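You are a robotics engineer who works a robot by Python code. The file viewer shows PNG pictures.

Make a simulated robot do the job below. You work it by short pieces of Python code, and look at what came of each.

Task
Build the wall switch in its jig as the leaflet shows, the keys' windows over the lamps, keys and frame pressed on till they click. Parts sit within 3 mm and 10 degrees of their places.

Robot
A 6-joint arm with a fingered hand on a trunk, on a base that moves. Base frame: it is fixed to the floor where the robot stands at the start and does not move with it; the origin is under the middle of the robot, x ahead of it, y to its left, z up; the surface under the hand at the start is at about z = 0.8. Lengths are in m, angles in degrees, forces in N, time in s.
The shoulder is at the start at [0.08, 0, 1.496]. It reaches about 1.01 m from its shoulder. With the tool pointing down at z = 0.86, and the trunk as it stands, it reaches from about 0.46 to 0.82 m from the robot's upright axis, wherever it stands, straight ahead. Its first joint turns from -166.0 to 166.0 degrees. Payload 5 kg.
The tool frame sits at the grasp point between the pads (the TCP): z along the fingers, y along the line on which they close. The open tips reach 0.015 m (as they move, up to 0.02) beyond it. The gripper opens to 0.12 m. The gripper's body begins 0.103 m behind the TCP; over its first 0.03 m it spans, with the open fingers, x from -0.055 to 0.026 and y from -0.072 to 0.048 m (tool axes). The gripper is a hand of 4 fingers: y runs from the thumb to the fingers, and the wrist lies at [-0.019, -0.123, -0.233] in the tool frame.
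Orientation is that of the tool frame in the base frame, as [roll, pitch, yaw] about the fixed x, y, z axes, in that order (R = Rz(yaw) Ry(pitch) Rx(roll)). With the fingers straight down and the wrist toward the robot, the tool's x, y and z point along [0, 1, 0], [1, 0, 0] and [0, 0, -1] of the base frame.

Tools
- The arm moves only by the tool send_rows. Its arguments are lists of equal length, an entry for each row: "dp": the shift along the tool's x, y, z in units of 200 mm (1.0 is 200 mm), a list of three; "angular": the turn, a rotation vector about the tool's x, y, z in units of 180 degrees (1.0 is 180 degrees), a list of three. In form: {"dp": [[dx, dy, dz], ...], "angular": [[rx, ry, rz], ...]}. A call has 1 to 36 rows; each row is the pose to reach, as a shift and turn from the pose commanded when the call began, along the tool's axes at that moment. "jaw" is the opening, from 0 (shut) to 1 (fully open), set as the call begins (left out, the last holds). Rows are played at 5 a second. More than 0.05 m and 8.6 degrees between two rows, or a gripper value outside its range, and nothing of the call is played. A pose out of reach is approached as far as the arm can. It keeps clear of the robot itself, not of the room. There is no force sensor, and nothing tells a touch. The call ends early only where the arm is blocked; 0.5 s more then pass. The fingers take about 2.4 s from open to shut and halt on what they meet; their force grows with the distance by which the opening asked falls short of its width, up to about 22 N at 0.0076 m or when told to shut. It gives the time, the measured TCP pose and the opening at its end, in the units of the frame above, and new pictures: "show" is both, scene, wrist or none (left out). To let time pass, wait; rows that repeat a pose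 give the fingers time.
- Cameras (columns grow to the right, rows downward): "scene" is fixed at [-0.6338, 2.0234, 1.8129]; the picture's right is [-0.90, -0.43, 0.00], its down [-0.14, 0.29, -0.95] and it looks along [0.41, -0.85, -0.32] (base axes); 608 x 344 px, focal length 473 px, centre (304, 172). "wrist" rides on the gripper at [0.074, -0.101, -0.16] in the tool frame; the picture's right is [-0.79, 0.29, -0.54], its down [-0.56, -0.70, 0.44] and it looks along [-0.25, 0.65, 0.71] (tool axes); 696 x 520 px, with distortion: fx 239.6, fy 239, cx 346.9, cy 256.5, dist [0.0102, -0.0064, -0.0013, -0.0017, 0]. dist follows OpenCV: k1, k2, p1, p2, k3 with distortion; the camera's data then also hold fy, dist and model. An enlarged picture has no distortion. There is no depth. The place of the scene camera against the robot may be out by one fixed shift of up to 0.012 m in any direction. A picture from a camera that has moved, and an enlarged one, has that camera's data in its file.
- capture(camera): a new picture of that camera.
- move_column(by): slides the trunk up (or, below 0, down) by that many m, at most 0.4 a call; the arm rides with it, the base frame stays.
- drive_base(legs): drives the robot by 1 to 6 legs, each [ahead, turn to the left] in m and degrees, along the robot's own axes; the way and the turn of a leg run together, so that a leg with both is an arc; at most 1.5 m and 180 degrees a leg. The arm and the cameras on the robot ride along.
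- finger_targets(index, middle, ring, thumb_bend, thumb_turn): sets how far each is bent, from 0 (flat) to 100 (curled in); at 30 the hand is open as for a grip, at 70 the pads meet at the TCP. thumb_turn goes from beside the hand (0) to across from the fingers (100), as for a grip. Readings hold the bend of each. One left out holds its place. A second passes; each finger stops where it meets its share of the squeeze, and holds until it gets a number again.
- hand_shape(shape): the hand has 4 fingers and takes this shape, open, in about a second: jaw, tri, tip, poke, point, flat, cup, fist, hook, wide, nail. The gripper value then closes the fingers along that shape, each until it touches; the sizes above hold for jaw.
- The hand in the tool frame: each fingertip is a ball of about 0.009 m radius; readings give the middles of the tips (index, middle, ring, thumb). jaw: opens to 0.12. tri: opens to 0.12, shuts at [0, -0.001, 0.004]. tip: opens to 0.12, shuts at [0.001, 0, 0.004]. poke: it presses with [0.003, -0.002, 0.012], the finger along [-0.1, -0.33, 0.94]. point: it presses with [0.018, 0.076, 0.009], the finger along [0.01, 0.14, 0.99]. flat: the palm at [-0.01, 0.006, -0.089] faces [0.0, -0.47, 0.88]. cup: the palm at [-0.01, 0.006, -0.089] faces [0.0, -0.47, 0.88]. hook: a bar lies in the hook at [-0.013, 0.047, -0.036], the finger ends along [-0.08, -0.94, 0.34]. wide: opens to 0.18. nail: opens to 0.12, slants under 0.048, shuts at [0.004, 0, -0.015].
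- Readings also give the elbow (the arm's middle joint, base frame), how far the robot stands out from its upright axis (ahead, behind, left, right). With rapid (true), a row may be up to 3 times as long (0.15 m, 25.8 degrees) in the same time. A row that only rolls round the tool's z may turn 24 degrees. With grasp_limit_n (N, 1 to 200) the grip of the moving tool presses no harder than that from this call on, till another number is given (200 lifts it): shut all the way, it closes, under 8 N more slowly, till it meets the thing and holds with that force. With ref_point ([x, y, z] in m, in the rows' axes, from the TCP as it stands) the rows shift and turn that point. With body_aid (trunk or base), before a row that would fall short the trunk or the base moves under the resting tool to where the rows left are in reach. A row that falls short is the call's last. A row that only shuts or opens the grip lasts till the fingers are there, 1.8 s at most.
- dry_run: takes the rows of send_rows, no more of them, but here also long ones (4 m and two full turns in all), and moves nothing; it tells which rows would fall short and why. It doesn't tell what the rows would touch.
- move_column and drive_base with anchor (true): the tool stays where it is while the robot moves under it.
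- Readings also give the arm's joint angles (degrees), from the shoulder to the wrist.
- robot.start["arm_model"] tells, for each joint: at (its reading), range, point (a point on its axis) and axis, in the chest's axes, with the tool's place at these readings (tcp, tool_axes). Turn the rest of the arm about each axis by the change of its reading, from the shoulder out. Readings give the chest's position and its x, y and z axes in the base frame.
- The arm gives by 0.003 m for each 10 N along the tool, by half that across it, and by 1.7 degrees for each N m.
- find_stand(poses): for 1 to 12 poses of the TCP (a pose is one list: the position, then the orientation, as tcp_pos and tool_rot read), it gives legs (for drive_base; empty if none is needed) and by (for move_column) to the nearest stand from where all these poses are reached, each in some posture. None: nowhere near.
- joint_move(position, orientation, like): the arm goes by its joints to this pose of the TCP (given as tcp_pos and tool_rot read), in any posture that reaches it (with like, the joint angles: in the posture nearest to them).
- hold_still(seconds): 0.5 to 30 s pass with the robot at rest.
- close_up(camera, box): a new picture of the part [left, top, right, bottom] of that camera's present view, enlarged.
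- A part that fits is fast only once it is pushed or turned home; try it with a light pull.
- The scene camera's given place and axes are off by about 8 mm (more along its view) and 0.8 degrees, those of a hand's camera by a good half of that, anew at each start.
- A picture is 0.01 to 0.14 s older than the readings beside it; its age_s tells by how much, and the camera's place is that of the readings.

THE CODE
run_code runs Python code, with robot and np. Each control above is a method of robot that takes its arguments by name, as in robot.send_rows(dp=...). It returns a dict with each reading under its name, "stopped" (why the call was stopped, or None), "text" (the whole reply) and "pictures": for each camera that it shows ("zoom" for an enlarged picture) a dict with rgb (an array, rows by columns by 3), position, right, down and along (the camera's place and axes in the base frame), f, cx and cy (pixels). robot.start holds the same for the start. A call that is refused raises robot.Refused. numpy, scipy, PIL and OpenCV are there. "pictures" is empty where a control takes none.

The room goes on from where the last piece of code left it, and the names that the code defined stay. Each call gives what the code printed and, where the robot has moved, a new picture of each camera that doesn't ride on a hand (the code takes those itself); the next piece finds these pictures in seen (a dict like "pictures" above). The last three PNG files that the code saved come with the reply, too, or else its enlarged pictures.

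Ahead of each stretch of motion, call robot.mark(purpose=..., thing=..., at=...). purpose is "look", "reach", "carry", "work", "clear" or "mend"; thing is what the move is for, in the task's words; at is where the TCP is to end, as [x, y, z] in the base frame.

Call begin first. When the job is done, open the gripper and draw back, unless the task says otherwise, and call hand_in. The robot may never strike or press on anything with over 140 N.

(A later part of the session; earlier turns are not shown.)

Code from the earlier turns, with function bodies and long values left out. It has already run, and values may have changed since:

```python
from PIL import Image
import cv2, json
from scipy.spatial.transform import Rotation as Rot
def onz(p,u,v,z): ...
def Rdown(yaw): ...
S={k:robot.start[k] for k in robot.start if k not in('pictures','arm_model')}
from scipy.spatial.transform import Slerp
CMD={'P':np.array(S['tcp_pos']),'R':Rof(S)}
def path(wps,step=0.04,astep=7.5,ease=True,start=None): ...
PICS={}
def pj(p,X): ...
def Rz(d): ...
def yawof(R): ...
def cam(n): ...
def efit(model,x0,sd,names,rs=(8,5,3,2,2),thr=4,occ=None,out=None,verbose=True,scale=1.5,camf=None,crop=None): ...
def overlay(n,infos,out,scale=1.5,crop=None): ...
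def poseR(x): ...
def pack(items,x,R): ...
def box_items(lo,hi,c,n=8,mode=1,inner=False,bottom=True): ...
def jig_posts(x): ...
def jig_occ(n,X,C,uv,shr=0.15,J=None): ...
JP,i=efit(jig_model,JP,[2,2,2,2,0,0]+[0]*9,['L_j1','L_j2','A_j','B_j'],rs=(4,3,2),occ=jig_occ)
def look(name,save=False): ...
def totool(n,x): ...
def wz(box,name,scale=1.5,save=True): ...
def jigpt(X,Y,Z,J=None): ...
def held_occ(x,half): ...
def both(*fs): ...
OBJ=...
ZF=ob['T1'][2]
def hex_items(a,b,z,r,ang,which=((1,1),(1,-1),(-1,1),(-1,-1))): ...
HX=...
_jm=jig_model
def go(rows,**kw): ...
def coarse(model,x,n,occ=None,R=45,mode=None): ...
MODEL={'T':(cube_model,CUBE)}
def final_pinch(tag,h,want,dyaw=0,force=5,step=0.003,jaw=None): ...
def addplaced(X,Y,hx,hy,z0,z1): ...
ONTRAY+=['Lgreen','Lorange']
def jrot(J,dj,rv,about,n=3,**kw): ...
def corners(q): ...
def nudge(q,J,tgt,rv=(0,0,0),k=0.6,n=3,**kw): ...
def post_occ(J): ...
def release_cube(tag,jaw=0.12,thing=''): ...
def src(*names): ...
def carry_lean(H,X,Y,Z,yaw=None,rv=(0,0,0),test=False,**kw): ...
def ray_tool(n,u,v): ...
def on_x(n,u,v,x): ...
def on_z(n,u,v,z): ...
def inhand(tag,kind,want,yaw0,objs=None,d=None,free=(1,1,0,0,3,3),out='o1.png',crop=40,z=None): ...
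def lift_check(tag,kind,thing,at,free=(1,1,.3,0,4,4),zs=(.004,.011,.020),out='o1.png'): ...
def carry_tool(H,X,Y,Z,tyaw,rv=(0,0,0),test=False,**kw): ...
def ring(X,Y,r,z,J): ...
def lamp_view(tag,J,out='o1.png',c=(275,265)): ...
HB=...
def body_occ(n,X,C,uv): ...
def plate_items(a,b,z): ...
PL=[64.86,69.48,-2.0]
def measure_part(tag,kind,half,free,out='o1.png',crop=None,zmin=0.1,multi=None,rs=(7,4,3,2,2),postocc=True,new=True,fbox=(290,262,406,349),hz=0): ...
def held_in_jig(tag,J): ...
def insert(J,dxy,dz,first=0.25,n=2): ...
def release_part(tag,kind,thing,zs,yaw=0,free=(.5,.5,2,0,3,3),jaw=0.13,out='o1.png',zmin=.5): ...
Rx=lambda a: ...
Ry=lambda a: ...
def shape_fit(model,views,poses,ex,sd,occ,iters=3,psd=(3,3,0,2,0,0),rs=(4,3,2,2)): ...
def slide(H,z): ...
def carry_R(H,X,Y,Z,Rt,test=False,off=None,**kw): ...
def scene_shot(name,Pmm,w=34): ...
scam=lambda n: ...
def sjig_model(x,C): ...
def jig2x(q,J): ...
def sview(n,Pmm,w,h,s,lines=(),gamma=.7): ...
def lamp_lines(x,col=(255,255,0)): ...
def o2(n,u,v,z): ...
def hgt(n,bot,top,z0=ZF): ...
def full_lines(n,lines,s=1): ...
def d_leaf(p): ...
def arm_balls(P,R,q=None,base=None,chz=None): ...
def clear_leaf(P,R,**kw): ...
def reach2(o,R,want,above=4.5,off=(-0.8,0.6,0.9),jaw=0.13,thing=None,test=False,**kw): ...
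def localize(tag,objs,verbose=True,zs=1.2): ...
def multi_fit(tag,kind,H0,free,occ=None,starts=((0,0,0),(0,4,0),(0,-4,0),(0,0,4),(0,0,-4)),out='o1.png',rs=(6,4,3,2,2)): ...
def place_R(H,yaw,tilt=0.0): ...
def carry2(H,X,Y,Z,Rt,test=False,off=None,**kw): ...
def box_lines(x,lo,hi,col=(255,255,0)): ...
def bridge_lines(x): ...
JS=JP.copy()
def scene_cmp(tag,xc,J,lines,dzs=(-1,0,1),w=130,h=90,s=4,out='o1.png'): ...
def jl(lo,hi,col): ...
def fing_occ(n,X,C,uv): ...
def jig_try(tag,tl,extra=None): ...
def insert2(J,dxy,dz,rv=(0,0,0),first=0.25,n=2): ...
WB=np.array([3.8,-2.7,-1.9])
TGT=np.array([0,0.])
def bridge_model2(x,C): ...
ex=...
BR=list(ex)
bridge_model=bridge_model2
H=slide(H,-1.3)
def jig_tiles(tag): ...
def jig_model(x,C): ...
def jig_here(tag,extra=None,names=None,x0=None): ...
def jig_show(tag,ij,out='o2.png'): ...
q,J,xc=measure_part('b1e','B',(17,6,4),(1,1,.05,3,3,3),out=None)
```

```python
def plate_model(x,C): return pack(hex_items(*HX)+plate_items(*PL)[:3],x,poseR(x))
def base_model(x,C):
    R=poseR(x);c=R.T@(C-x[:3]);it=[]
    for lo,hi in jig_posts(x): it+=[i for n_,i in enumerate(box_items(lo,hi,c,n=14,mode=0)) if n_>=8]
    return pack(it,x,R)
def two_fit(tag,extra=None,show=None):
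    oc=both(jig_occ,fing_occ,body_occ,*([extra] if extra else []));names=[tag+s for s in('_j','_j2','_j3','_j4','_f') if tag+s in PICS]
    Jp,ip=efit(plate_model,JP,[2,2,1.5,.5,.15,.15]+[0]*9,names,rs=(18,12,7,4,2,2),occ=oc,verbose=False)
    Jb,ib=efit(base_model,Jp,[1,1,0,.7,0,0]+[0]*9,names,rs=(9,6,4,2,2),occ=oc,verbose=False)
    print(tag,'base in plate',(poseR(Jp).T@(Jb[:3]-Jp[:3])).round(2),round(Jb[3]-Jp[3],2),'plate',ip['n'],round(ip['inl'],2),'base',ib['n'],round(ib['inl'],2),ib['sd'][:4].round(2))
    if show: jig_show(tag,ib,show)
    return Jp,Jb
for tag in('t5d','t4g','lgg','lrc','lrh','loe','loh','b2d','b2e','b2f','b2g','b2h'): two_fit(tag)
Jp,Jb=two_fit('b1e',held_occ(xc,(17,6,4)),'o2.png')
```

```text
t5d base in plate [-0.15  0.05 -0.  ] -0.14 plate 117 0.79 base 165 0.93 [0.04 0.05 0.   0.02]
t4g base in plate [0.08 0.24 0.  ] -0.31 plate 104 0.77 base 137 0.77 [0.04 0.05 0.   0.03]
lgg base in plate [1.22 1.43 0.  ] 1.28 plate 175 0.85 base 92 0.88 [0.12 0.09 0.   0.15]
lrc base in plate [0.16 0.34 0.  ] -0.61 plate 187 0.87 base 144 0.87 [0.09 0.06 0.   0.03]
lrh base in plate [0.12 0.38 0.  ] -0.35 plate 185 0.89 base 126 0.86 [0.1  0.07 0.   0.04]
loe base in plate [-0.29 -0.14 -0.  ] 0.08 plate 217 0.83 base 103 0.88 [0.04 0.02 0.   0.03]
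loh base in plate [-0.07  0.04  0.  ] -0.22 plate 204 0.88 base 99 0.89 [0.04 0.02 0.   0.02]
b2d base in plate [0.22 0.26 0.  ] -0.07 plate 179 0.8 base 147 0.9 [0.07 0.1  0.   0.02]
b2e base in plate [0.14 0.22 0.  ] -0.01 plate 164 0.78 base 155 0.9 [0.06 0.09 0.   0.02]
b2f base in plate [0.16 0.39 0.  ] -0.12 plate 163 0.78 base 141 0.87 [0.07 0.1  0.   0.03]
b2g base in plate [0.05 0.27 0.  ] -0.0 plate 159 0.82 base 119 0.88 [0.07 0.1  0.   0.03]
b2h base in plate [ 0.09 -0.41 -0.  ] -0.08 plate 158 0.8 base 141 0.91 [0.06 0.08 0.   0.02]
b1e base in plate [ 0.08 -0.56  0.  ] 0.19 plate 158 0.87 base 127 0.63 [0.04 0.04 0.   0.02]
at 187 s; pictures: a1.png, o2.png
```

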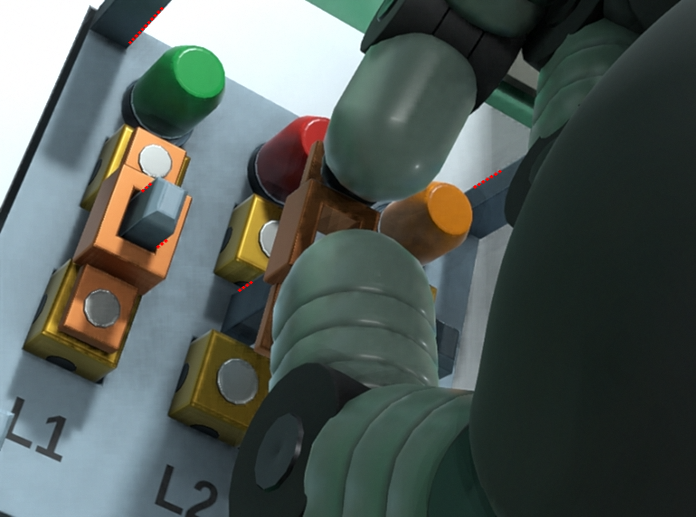

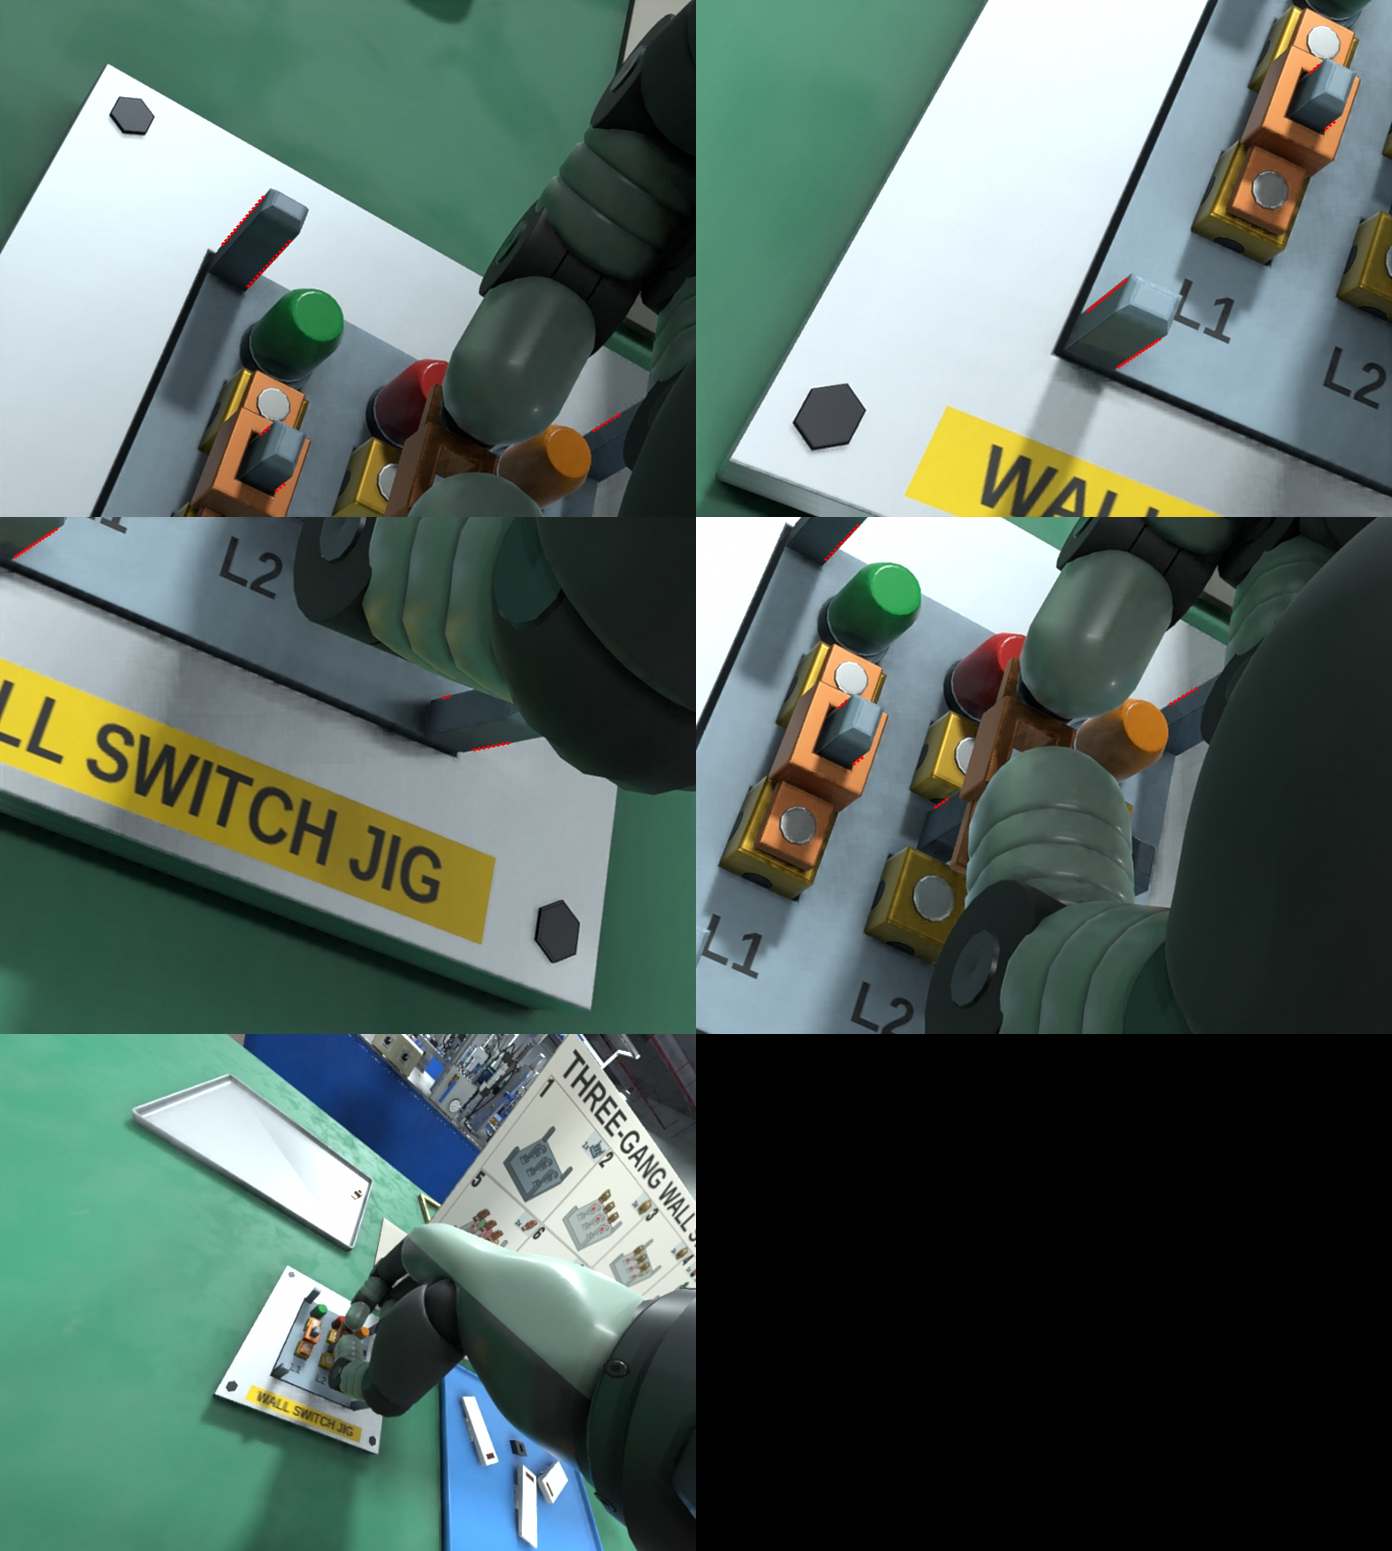

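```python
BOFF=np.array([0.05,-0.52,0.1])
def jig_here(tag,extra=None,names=None,x0=None):
    oc=both(jig_occ,fing_occ,body_occ,*([extra] if extra else []));names=names or [tag+s for s in('_j','_j2','_j3','_j4','_f') if tag+s in PICS]
    Jp,ip=efit(plate_model,JP if x0 is None else x0,[2,2,1.5,.5,.15,.15]+[0]*9,names,rs=(18,12,7,4,2,2),occ=oc,verbose=False)
    J0=Jp.copy();J0[:3]+=poseR(Jp)@[BOFF[0],BOFF[1],0];J0[3]+=BOFF[2]
    try:
        Jb,ib=efit(base_model,J0,[.15,.3,0,.2,0,0]+[0]*9,names,rs=(6,4,2,2),occ=oc,verbose=False)
        d=np.r_[(poseR(Jp).T@(Jb[:3]-Jp[:3]))[:2],Jb[3]-Jp[3]];print('base in plate',d.round(2),ib['n'],round(ib['inl'],2))
        J0[:4]=(J0[:4]+Jb[:4])/2
    except Exception as e: print('base fit failed')
    return J0,ip
JS[:3]+=poseR(JS)@[-0.15,-0.75,0]
H=slide(totool('b1e_f',xc),-0.1)
r=jrot(Jb,[-1.3,-2.0,-0.3],(3,0,0),H[0],n=3)
q,J,xc=measure_part('b1f','B',(17,6,4),(1,1,.05,3,3,3),out='o2.png')
scene_cmp('b1f',xc,J,bridge_lines,dzs=(-.7,0,.7),s=5)
```

```text
actual [ 0.4182 -0.1912  0.8424] yaw -18.62 tilt [1.97 5.  ] | off cmd mm [-0.49  2.04  1.72] [-0.16  0.2  -0.07] gap 0.0048
base in plate [ 0.19 -0.6   0.21] 128 0.58
part inl 0.79 n 81, jig inl 0.87 n 157 in hand [ 3.39 -3.97 -0.09] [0.0054, 0.0109, -0.0145] [0.0035, -0.016, -0.0156] 
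PART IN JIG [ 0.02  1.14 24.82  0.05  3.76  0.1 ] up(deg) [ 0.1 -3.8] sd [0.05 0.04 0.05 0.16 0.48 0.48] jig sd [0.02 0.02 0.05] tool seen - cmd [0.02 3.6  1.35]
-0.7 [-0.39  1.4  25.54  0.05  3.76  0.1 ]
0 [ 0.02  1.14 24.82  0.05  3.76  0.1 ]
0.7 [ 0.43  0.88 24.1   0.05  3.76  0.1 ]
at 188 s; pictures: scene, o2.png, o1.png
```

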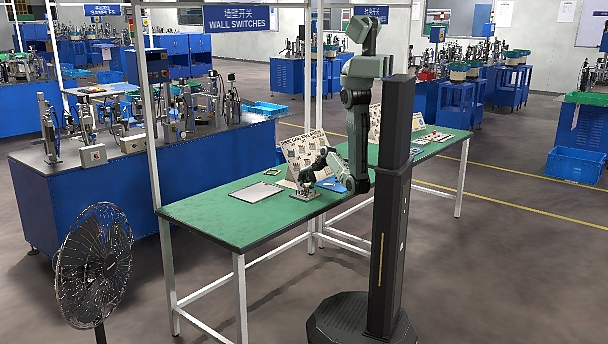

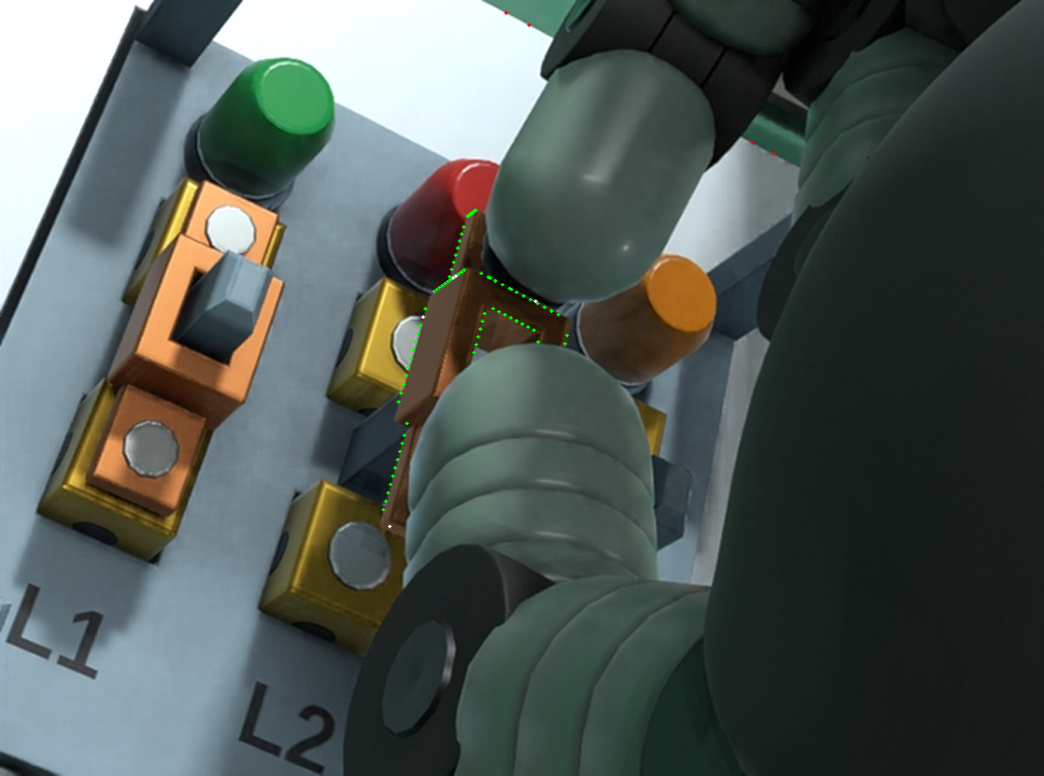

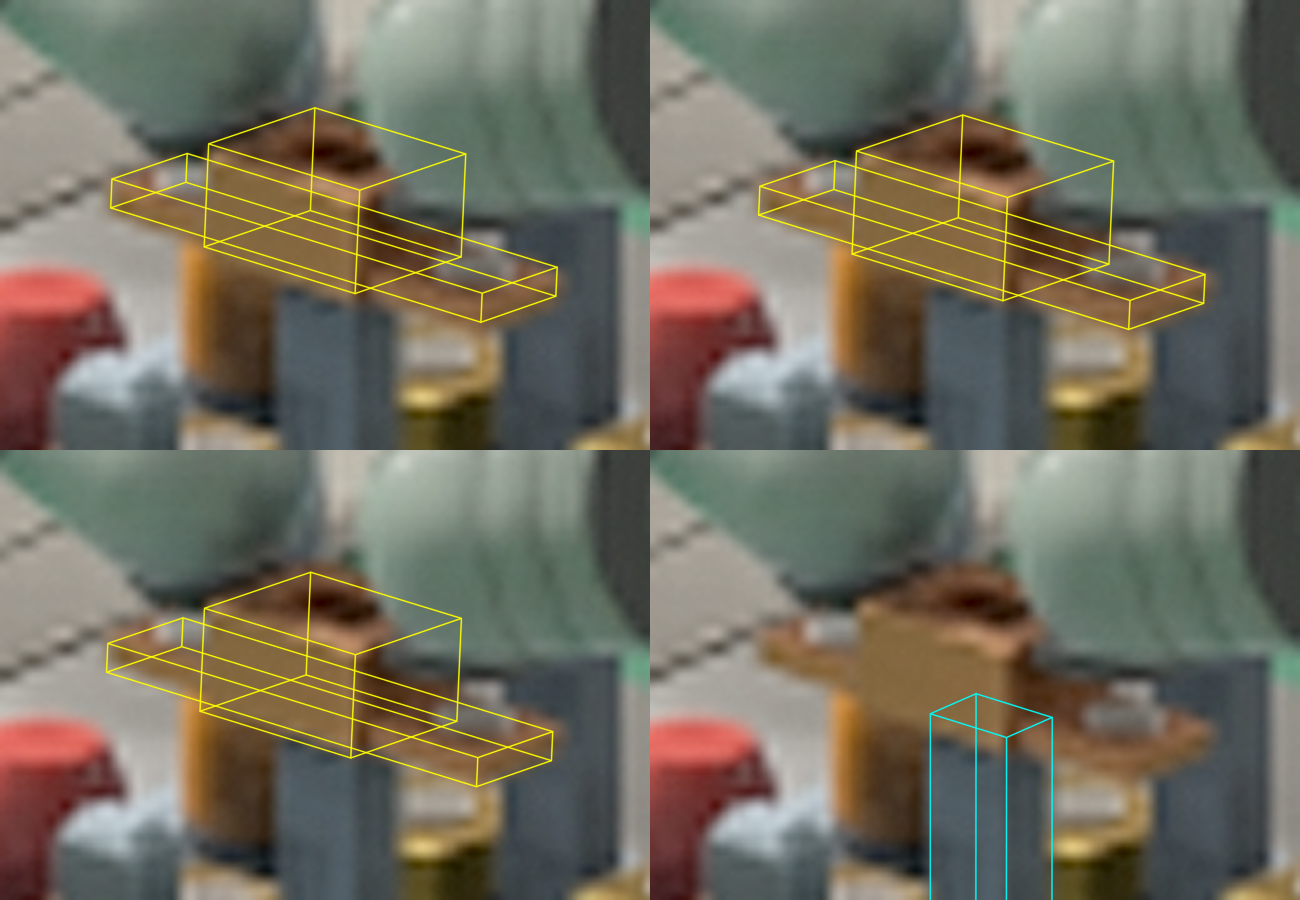

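```python
H=totool('b1f_f',xc)
r=insert2(J,(0.05,-0.6),4.8,rv=(-1,0,0),first=.3,n=3)
q,J,xc=measure_part('b1g','B',(17,6,4),(1,1,.05,3,3,3),out='o2.png',postocc=False)
scene_cmp('b1g',xc,J,bridge_lines,dzs=(-.7,0,.7),s=4)
```

```text
actual [ 0.418  -0.1925  0.8368] yaw -18.65 tilt [1.97 3.76] | off cmd mm [-0.56  1.31  0.91] [-0.44 -0.05 -0.11] gap 0.0047
base in plate [ 0.19 -0.58  0.2 ] 111 0.62
part inl 0.84 n 85, jig inl 0.87 n 152 in hand [ 3.37 -3.89 -0.09] [0.0054, 0.0109, -0.0145] [0.0035, -0.016, -0.0156] 
PART IN JIG [ 0.31  0.38 19.57 -0.11  2.1   0.25] up(deg) [ 0.2 -2.1] sd [0.05 0.05 0.05 0.17 0.46 0.52] jig sd [0.02 0.02 0.05] tool seen - cmd [0.14 3.42 0.93]
-0.7 [-0.1   0.65 20.29 -0.11  2.1   0.25]
0 [ 0.31  0.38 19.57 -0.11  2.1   0.25]
0.7 [ 0.73  0.1  18.86 -0.11  2.1   0.25]
at 189 s; pictures: scene, o2.png, o1.png
```

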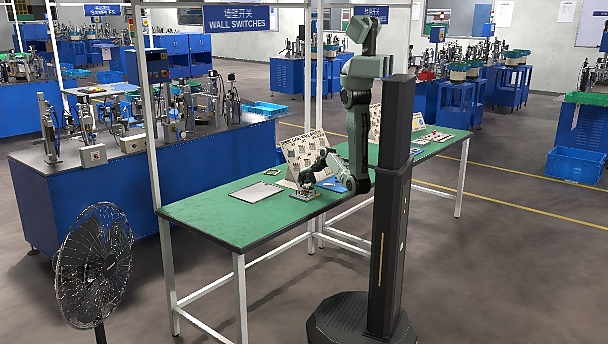

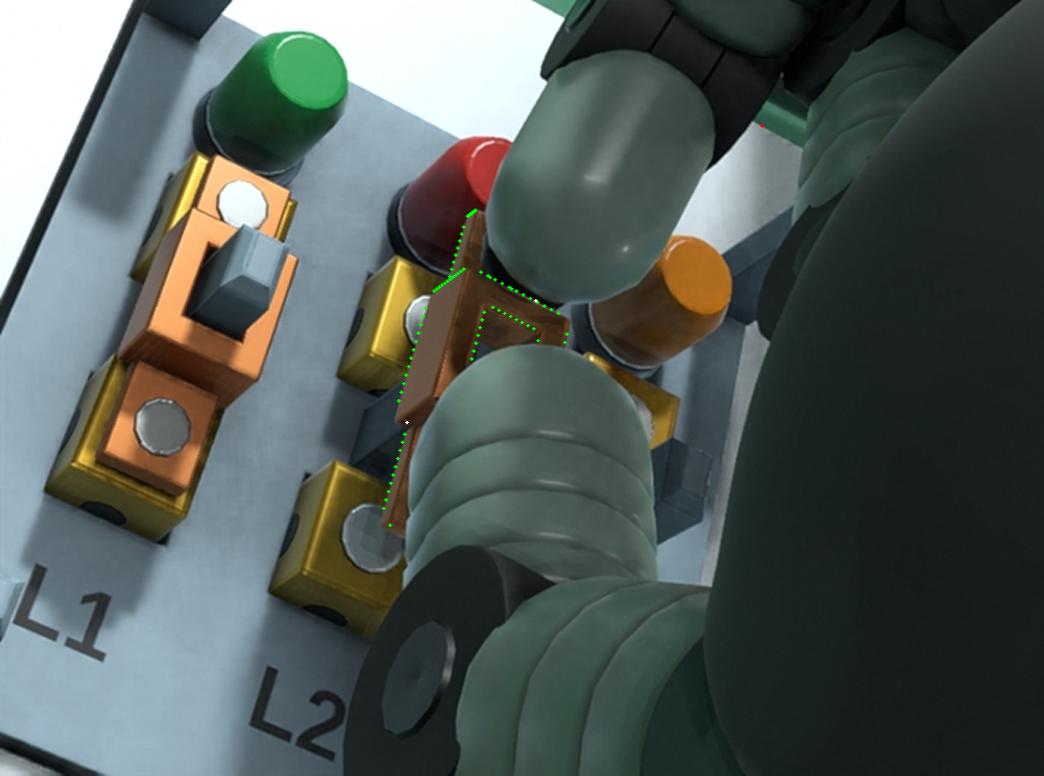

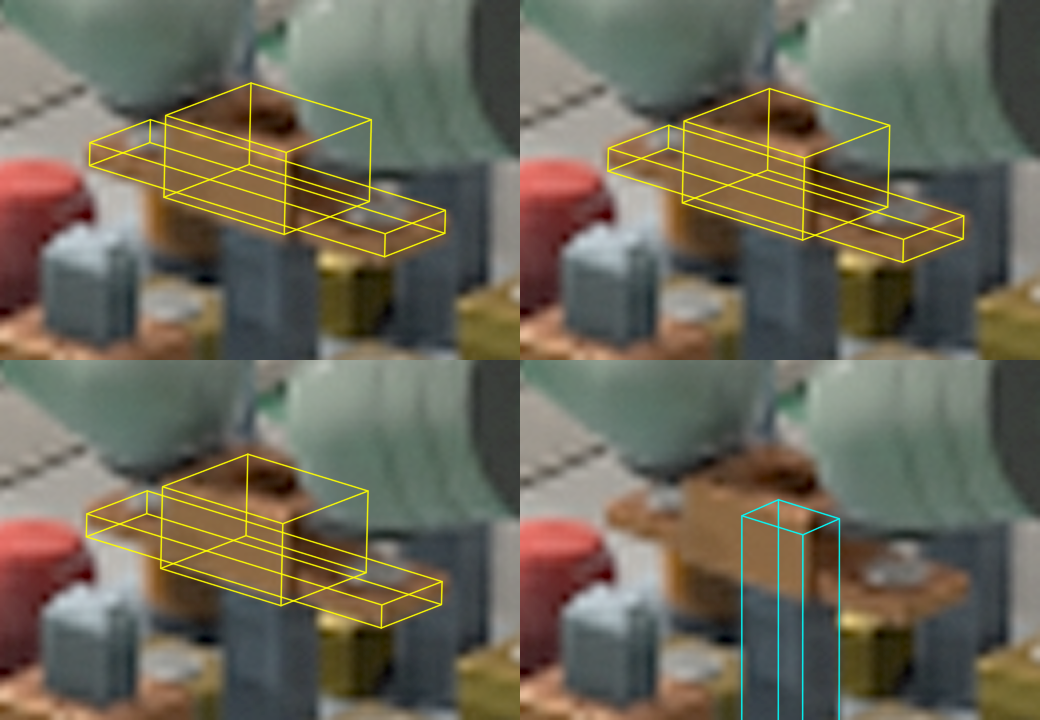

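```python
H=totool('b1g_f',xc)
r=insert2(J,(-0.1,-0.15),6.5,first=2,n=2)
q=release_part('b1h','B','copper bridge',(7.3,9.5,12),free=(.5,.5,2,3,3,3),zmin=6,jaw=0.135)
z=scene_shot('b1h_s',jigpt(0,0,10),w=24);Image.fromarray(sview('b1h_s',jigpt(0,0,12),260,170,4)).save('o2.png')
```

```text
actual [ 0.4184 -0.192   0.8312] yaw -18.61 tilt [1.95 3.78] | off cmd mm [-0.01  1.91  1.77] [-0.43 -0.03 -0.07] gap 0.0179
base in plate [-0.13 -0.46  0.01] 88 0.67
seated: [-0.47  0.4   8.81 -1.46  0.67  0.09] n 118 inl 0.82 jig inl 0.89
at 192 s; pictures: scene, o1.png, o2.png
```

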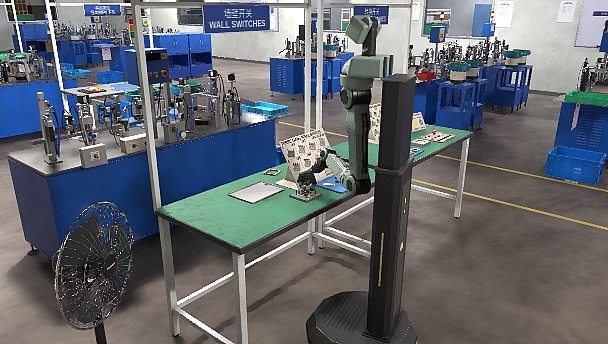

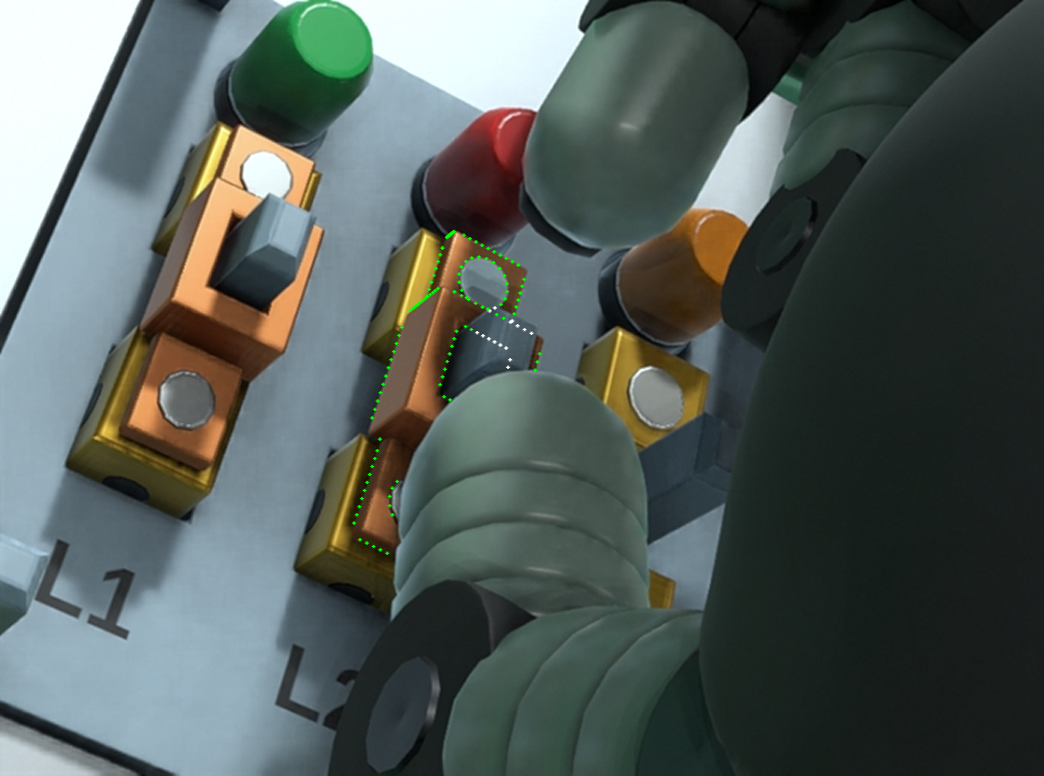

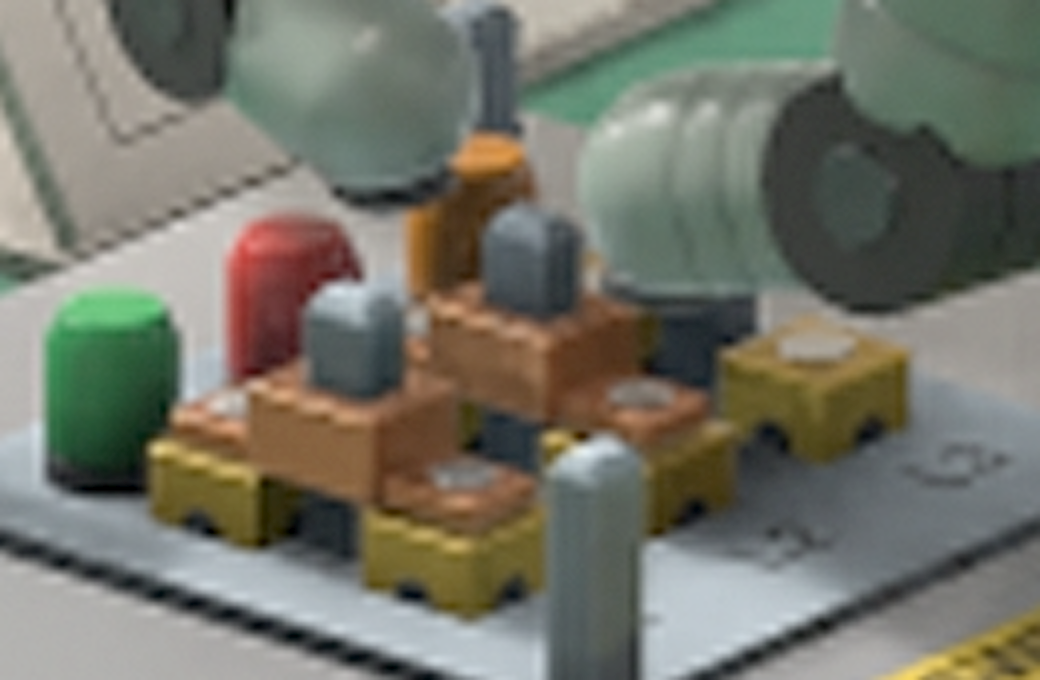

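```python
addplaced(0,0,6.9,5.8,7,15.3);addplaced(0,0,16.8,4.3,7,9.8)
look('b1i');c=cam('b1i');u=pj(c,OBJ['B3'][:3]/1000)[0];print(u)
wz([u[0]-58,u[1]-35,u[0]+58,u[1]+52],'b1i_B3',save=False)
Image.fromarray(np.hstack([PICS['b1i_B3']['rgb'],PICS['loa_B3']['rgb']])).save('o1.png')
R3=Rdown(-30.5-2.5)@Ry(-3)
reach2('B3',R3,WB+[0.3,0,0],zt=(.853,.84),up=.02,via=(.56,-.165,.85),test=True)
```

```text
actual [ 0.4184 -0.192   0.8312] yaw -18.61 tilt [1.95 3.78] | off cmd mm [-0.01  1.91  1.77] [-0.43 -0.03 -0.07] gap 0.0179
[359.8066 154.8414]
leaflet clearance 15.0 rows 15
[[  0.418  -0.194   0.835 -18.544  42.446 -13.379 118.112  18.73  -71.839 -22.967   0.     56.   ]
 [  0.418  -0.194   0.849 -18.544  42.446 -13.041 120.207  18.492 -74.145 -22.155   0.     62.   ]
 [  0.439  -0.198   0.852 -19.738  39.464 -10.644 118.77   15.523 -73.831 -18.127   0.     47.   ]
 [  0.476  -0.193   0.853 -21.613  33.337  -7.121 115.707   9.888 -72.556 -10.622   0.     28.   ]
 [  0.513  -0.178   0.852 -23.394  26.632  -3.906 112.461   3.798 -71.592  -2.545   0.     15.   ]
 [  0.549  -0.166   0.85  -25.176  21.309  -0.141 108.296  -1.506 -71.152   4.251   0.     27.   ]
 [  0.582  -0.171   0.849 -26.943  19.216   4.437 102.791  -4.749 -70.559   7.887   0.     28.   ]
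 [  0.613  -0.196   0.847 -28.702  19.895   9.675  95.841  -6.27  -69.087   8.87    0.     22.   ]
 [  0.645  -0.222   0.843 -30.461  20.674  15.152  87.778  -7.811 -66.755   9.968   0.     19.   ]
 [  0.678  -0.234   0.837 -32.215  19.764  20.514  78.807 -10.587 -63.727  13.227   0.     20.   ]
 [  0.695  -0.236   0.831 -33.     19.011  23.071  73.865 -12.185 -61.75   15.356   0.     29.   ]
 [  0.695  -0.236   0.822 -33.     19.011  23.079  72.38  -12.358 -60.305  15.715   0.     31.   ]
 [  0.695  -0.236   0.814 -33.     19.011  23.116  71.031 -12.524 -59.024  16.042   0.     32.   ]
 [  0.695  -0.236   0.81  -33.     19.011  23.146  70.32  -12.614 -58.359  16.216   0.     33.   ]
 [  0.695  -0.236   0.809 -33.     19.011  23.16   70.039 -12.65  -58.099  16.285   0.     33.   ]]
every row is in reach
fingertips at the last pose, as now bent (base frame): [[0.712, -0.241, 0.824], [0.685, -0.24, 0.866], [0.672, -0.254, 0.877], [0.68, -0.221, 0.825]]
at 192 s; pictures: scene, o1.png
```

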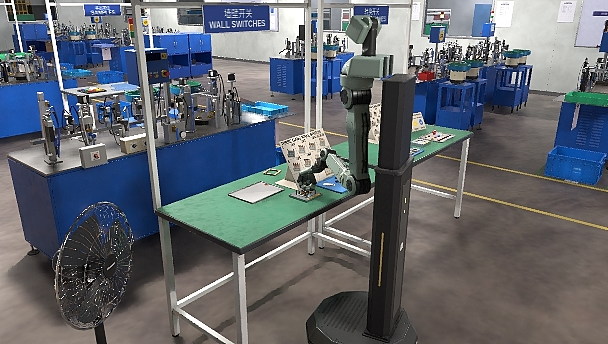

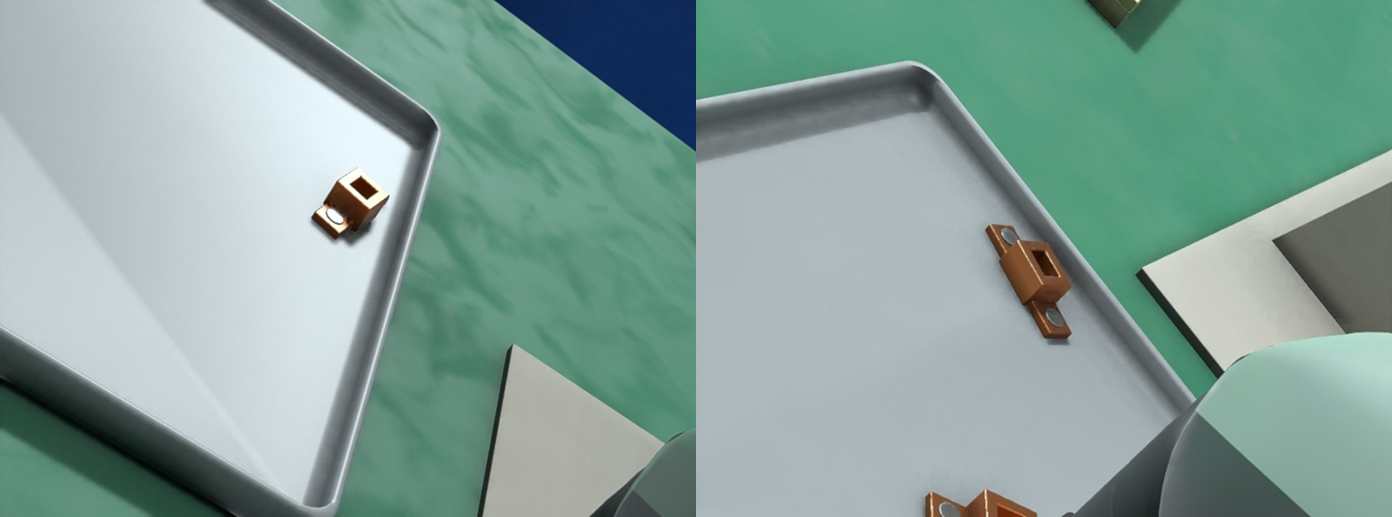

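```python
a=onz(cam('loa_B3'),246,90,(ZF+6.3)/1000)*1000;b=onz(cam('loa_B3'),492,398,(ZF+6.3)/1000)*1000
x,i=efit(bridge_model,coarse(bridge_model,np.r_[OBJ['B3'],0,0,BR],'loa_B3'),[3,3,0,3,0,0]+[0]*len(BR),['loa_B3'],occ=body_occ,rs=(6,3,2,2))
R_=Rdown(x[3]);print('rim in tool axes from B3',(R_.T@(a-x[:3])).round(1),(R_.T@(b-x[:3])).round(1))
x2,i=efit(bridge_model,coarse(bridge_model,np.r_[OBJ['B3'],0,0,BR],'b1i_B3'),[3,3,0,3,0,0]+[0]*len(BR),['b1i_B3'],occ=body_occ,rs=(6,3,2,2))
def route(wps,Pt,Rt,up=0.02,down=0.022,tail=(.4,.75,.93,1),step=.04,yaws=None):
    """up from here, through the way points (turning evenly by distance), down to the goal"""
    P0=CMD['P'].copy();R0=CMD['R'];Z=np.array([0,0,1.]);Pt=np.array(Pt,float)
    rows=[(P0+Z*up*f,R0) for f in((.3,1) if up<.03 else (.2,.55,1))] if up>0 else []
    pts=[P0+Z*up]+[np.array(w,float) for w in wps]+[Pt+Z*down];s=np.r_[0,np.cumsum(np.linalg.norm(np.diff(pts,axis=0),axis=1))];s/=s[-1]
    y0=yawof(R0);y1=yawof(Rt) if yaws is None else yaws[-1];T0=Rdown(y0).T@R0;T1=Rdown(y1).T@Rt;sl=Slerp([0,1],Rot.from_matrix([T0,T1]))
    ys=y0+(y1-y0)*s if yaws is None else np.r_[yaws[0] if len(yaws)==len(pts) else y0,yaws[-(len(pts)-1):]]
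    w=[(p,Rdown(y)@sl(f).as_matrix()) for p,y,f in zip(pts[1:],ys[1:],s[1:])]
    rows+=path(w,step=step,astep=7.6,start=rows[-1] if rows else None)
    return rows+[(Pt+Z*down*(1-f),Rt) for f in tail]
def report(rows,full=False):
    q=S['joint angles'];o=[]
    for P,R in rows:
        c=clear_leaf(P,R,q=q);q=c[2];o.append(np.r_[P,yawof(R),q[[0,1,3,4,5,6]],c[3],c[0],c[1],c[4]])
    o=np.array(o)
    if full: print(o.round(3))
    print('rows',len(rows),'min leaflet',o[:,11].min(),'max ik err',o[:,10].max(),'q2 min',o[:,5].min(),'q6 min',o[:,8].min(),'low arm',o[:,13].min());return o
OBJ['B3'][[0,1,3]]=x[0]+.3,x[1]-1.5,x[3]
R3=Rdown(x[3]-2.5)@Ry(-3);WB3=WB+[0.3,0,0];Pg=(OBJ['B3'][:3]+[0,0,4.5]-R3@WB3-[-0.9,1.0,1.0])/1000
rows=route([(.45,-.182,.855),(.52,-.158,.855),(.60,-.172,.85),(.675,-.222,.84)],Pg,R3);o=report(rows,True)
```

```text
fit [ 693.92 -228.23  806.74  -31.46    0.      0.      6.75    5.84    7.57   16.76    4.34    2.08    3.91    3.05   12.47    2.77    0.55    0.01] n 202/202 inl 0.93 med 0.40 sd [0.03 0.04 0.   0.25 0.   0.   0.   0.   0.   0.   0.   0.   0.   0.   0.   0.   0.   0.  ]
rim in tool axes from B3 [ 1.2 56.2 -6.3] [-30.8 -39.8  -6.3]
fit [ 693.1  -231.02  806.74  -30.19    0.      0.      6.75    5.84    7.57   16.76    4.34    2.08    3.91    3.05   12.47    2.77    0.55    0.01] n 154/163 inl 0.91 med 0.25 sd [0.06 0.04 0.   0.16 0.   0.   0.   0.   0.   0.   0.   0.   0.   0.   0.   0.   0.   0.  ]
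[[  0.418  -0.194   0.835 -18.544  42.    -13.    118.     19.    -72.    -23.      0.     56.      1.    948.   ]
 [  0.418  -0.194   0.849 -18.544  42.    -13.    120.     18.    -74.    -22.      0.     62.      1.    948.   ]
 [  0.441  -0.185   0.854 -19.753  37.    -12.    120.     14.    -73.    -16.      0.     56.      3.    946.   ]
 [  0.482  -0.168   0.855 -21.951  29.     -8.    117.      7.    -72.     -6.      0.     39.      4.    945.   ]
 [  0.523  -0.158   0.855 -24.151  22.     -4.    113.      0.    -72.      2.      0.     35.      4.    944.   ]
 [  0.567  -0.164   0.853 -26.352  19.      2.    106.     -4.    -71.      7.      0.     31.      5.    948.   ]
 [  0.608  -0.175   0.849 -28.555  18.      8.     98.     -7.    -70.     11.      0.     34.     10.    955.   ]
 [  0.645  -0.199   0.845 -30.758  18.     14.     90.     -9.    -68.     13.      0.     36.     12.    968.   ]
 [  0.68   -0.225   0.838 -32.963  19.     20.     79.    -12.    -64.     15.      0.     29.     16.    985.   ]
 [  0.695  -0.236   0.831 -33.956  19.     23.     74.    -13.    -62.     17.      0.     30.     16.    994.   ]
 [  0.695  -0.236   0.822 -33.956  19.     23.     72.    -13.    -61.     17.      0.     32.     16.    994.   ]
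 [  0.695  -0.236   0.814 -33.956  19.     23.     71.    -13.    -59.     17.      0.     34.     16.    994.   ]
 [  0.695  -0.236   0.81  -33.956  19.     23.     70.    -13.    -59.     18.      0.     35.     16.    994.   ]
 [  0.695  -0.236   0.809 -33.956  19.     23.     70.    -13.    -58.     18.      0.     35.     17.    993.   ]]
rows 14 min leaflet 29.0 max ik err 0.0 q2 min -13.0 q6 min -74.0 low arm 944.0
at 192 s; pictures: none, as the robot has not moved
```

```python
robot.mark(purpose='reach',thing='copper bridge',at=(Pg-[0,0,.0045]).tolist())
r=go(rows,jaw=0.14)
look('b3a');wz([290,262,406,349],'b3a_f',save=False)
x=coarse(bridge_model,np.r_[OBJ['B3'],0,0,BR],'b3a_f',both(fing_occ,body_occ),R=40)
x,i=efit(bridge_model,x,[3,3,0,4,0,0]+[0]*len(BR),['b3a_f'],occ=both(fing_occ,body_occ),rs=(7,4,3,2,2),out='o1.png',scale=1.5)
h=totool('b3a_f',x)[0];print(h,'yaw diff',x[3]-yawof(PICS['b3a']['Rt']))
x3,i=efit(bridge_model,x,[3,3,3,4,0,0]+[0]*len(BR),['b3a_f'],occ=both(fing_occ,body_occ),rs=(3,2,2));print(totool('b3a_f',x3)[0])
x4,i=efit(bridge_model,np.r_[OBJ['B1'],0,0,BR],[3,3,3,4,0,0]+[0]*len(BR),['b1a_f'],occ=both(fing_occ,body_occ),rs=(5,3,2,2));print('b1a',totool('b1a_f',x4)[0])
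```

```text
actual [ 0.6938 -0.2352  0.8091] yaw -33.74 tilt [-1.82 -2.68] | off cmd mm [-1.22  0.5   0.52] [-0.18  0.16  0.22] gap 0.0174
fit [ 693.4  -229.82  806.74  -30.85    0.      0.      6.75    5.84    7.57   16.76    4.34    2.08    3.91    3.05   12.47    2.77    0.55    0.01] n 133/133 inl 0.91 med 0.27 sd [0.02 0.02 0.   0.09 0.   0.   0.   0.   0.   0.   0.   0.   0.   0.   0.   0.   0.   0.  ]
[ 4.4012 -3.3319  2.0947] yaw diff 2.8834850778985732
fit [ 693.59 -230.3   806.08  -30.85    0.      0.      6.75    5.84    7.57   16.76    4.34    2.08    3.91    3.05   12.47    2.77    0.55    0.01] n 133/133 inl 0.95 med 0.26 sd [0.09 0.22 0.29 0.09 0.   0.   0.   0.   0.   0.   0.   0.   0.   0.   0.   0.   0.   0.  ]
[ 4.1384 -2.9054  2.7707]
fit [723.72 -46.07 807.3  -44.66   0.     0.     6.75   5.84   7.57  16.76   4.34   2.08   3.91   3.05  12.47   2.77   0.55   0.01] n 128/129 inl 0.93 med 0.29 sd [0.05 0.23 0.3  0.09 0.   0.   0.   0.   0.   0.   0.   0.   0.   0.   0.   0.   0.   0.  ]
b1a [ 3.8805 -3.2608  0.4929]
at 195 s; pictures: scene, o1.png
```

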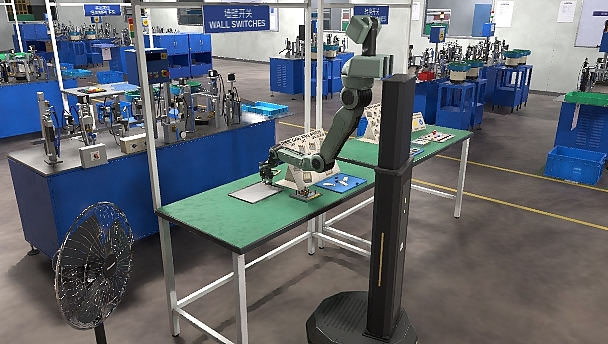

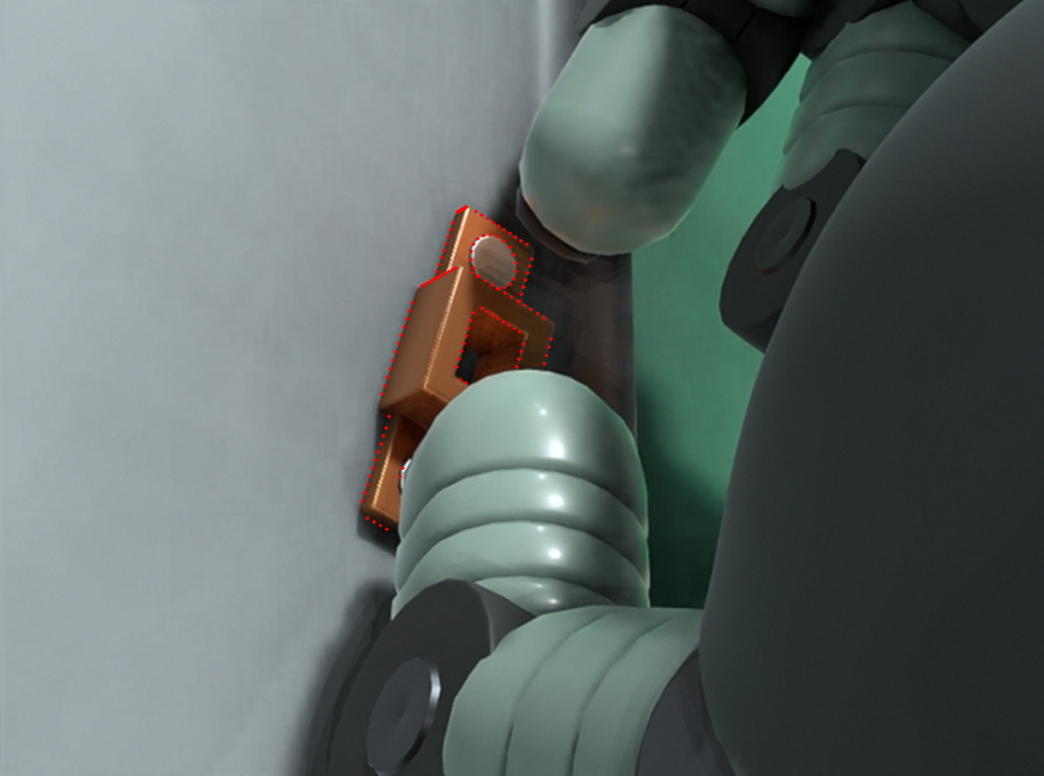

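```python
h2=slide((h,None),2.5)[0];WB3=np.array([3.9,-3.4,-2.0])
final_pinch('b3a',h2,WB3,force=4)
ONTRAY.remove('B3')
H=inhand('b3b','B',WB3,x[3],free=(1,1,0,4,2,2),d=np.array([0,0,0.]),out='o2.png');H=slide(H,-1.5)
TGT=np.array([0,-23.92]);H=lift_check('b3c','B','copper bridge',(jigpt(*TGT,12)/1000),free=(1,1,.05,4,4,4))
```

```text
part in tool [ 4.23 -3.09  2.5 ] want [ 3.9 -3.4 -2. ]
down: tcp-cmd [-0.9  2.  -0.6] [0.004, 0.0182, -0.0143] [0.0034, -0.0189, -0.0164]
pinched 0.0062 [0.006, 0.0113, -0.0137] [0.0031, -0.015, -0.0167]
actual [ 0.695  -0.2339  0.8044] yaw -33.71 tilt [-1.72 -2.68] | off cmd mm [-0.32  1.91  0.39] [-0.18  0.06  0.24] gap 0.0062
fit [ 694.12 -228.36  806.74  -31.66    0.08    2.22    6.75    5.84    7.57   16.76    4.34    2.08    3.91    3.05   12.47    2.77    0.55    0.01] n 56/56 inl 0.82 med 0.25 sd [0.06 0.05 0.   0.5  0.46 0.99 0.   0.   0.   0.   0.   0.   0.   0.   0.   0.   0.   0.  ]
H [ 3.98 -3.82 -2.53] yaw in hand 2.1 up in tool [-3.2  2.3]
actual [ 0.6953 -0.234   0.8239] yaw -33.75 tilt [-1.78 -2.65] | off cmd mm [-0.05  1.84 -0.19] [-0.16  0.11  0.2 ] gap 0.0061
fit [ 694.1  -229.52  825.16  -33.45   -1.81    4.08    6.75    5.84    7.57   16.76    4.34    2.08    3.91    3.05   12.47    2.77    0.55    0.01] n 52/55 inl 0.92 med 0.25 sd [0.05 0.06 0.05 0.48 0.5  1.01 0.   0.   0.   0.   0.   0.   0.   0.   0.   0.   0.   0.  ]
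[ 2.97 -3.46 -1.47] up in tool [-1.4  4.1] [0.006, 0.0113, -0.0137] [0.0031, -0.015, -0.0167] 0.0061
at 198 s; pictures: scene, o2.png, o1.png
```

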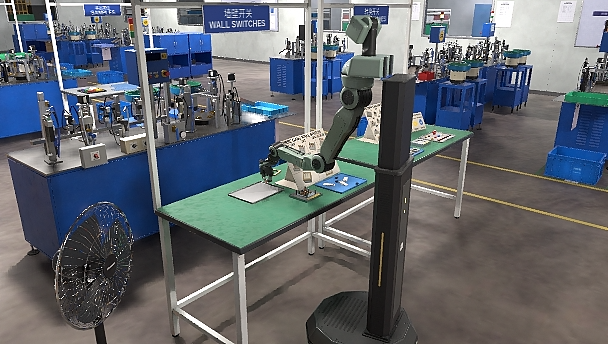

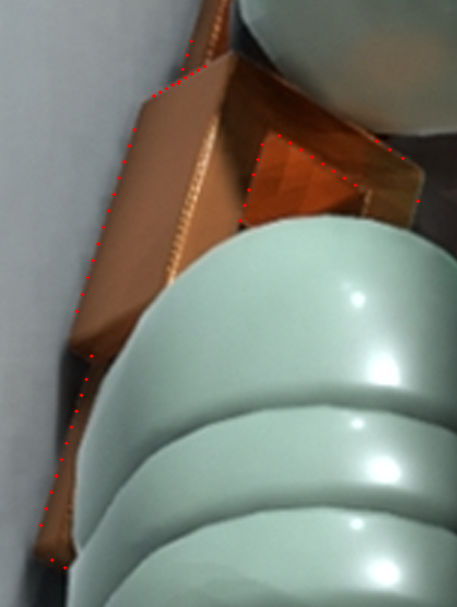

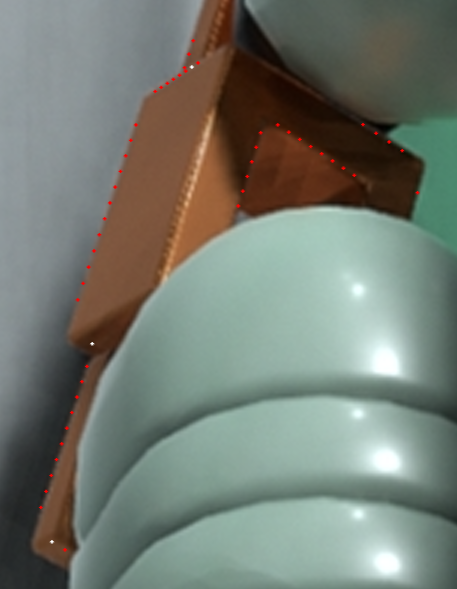

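```python
H=(np.array([3.4,-3.6,-1.0]),Rdown(0).T@Rz(2.3));Rt=Rdown(JP[3]-2.3-.1);OFF_B=np.array([0.0,3.2,1.3])
Pt=(jigpt(*TGT,26.6)-Rt@H[0]-OFF_B)/1000
rows=route([(.675,-.222,.836),(.60,-.172,.848),(.52,-.16,.854),(.445,-.195,.853)],Pt,Rt,up=0,down=.007,tail=(.45,.8,.95,1,1));o=report(rows)
assert o[:,11].min()>20
r=go(rows)
q,J,xc=measure_part('b3d','B',(17,6,4),(1,1,.05,3,3,3),out='o2.png',multi=[(0,0,0),(0,3,0),(0,-3,0),(2,0,0)])
scene_cmp('b3d',xc,J,bridge_lines,dzs=(-1,0,1),s=5)
```

```text
rows 14 min leaflet 30.0 max ik err 0.0 q2 min -12.0 q6 min -74.0 low arm 944.0
actual [ 0.4117 -0.2153  0.8439] yaw -17.33 tilt [-0.18 -0.37] | off cmd mm [-0.4   1.57  2.07] [-0.37  0.18 -0.32] gap 0.0061
base in plate [-0.11 -0.47  0.01] 124 0.68
part inl 0.86 n 57, jig inl 0.89 n 211 in hand [ 2.46 -3.35 -0.99] [0.006, 0.0113, -0.0137] [0.0031, -0.015, -0.0167] 
PART IN JIG [ -0.52 -24.88  26.16  -0.19  -4.39   1.08] up(deg) [1.1 4.4] sd [0.08 0.05 0.05 0.31 0.43 0.74] jig sd [0.02 0.01 0.04] tool seen - cmd [-0.73  3.36  0.88]
-1 [ -1.11 -24.41  27.16  -0.19  -4.39   1.08]
0 [ -0.52 -24.88  26.16  -0.19  -4.39   1.08]
1 [  0.07 -25.35  25.16  -0.19  -4.39   1.08]
at 201 s; pictures: scene, o2.png, o1.png
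```

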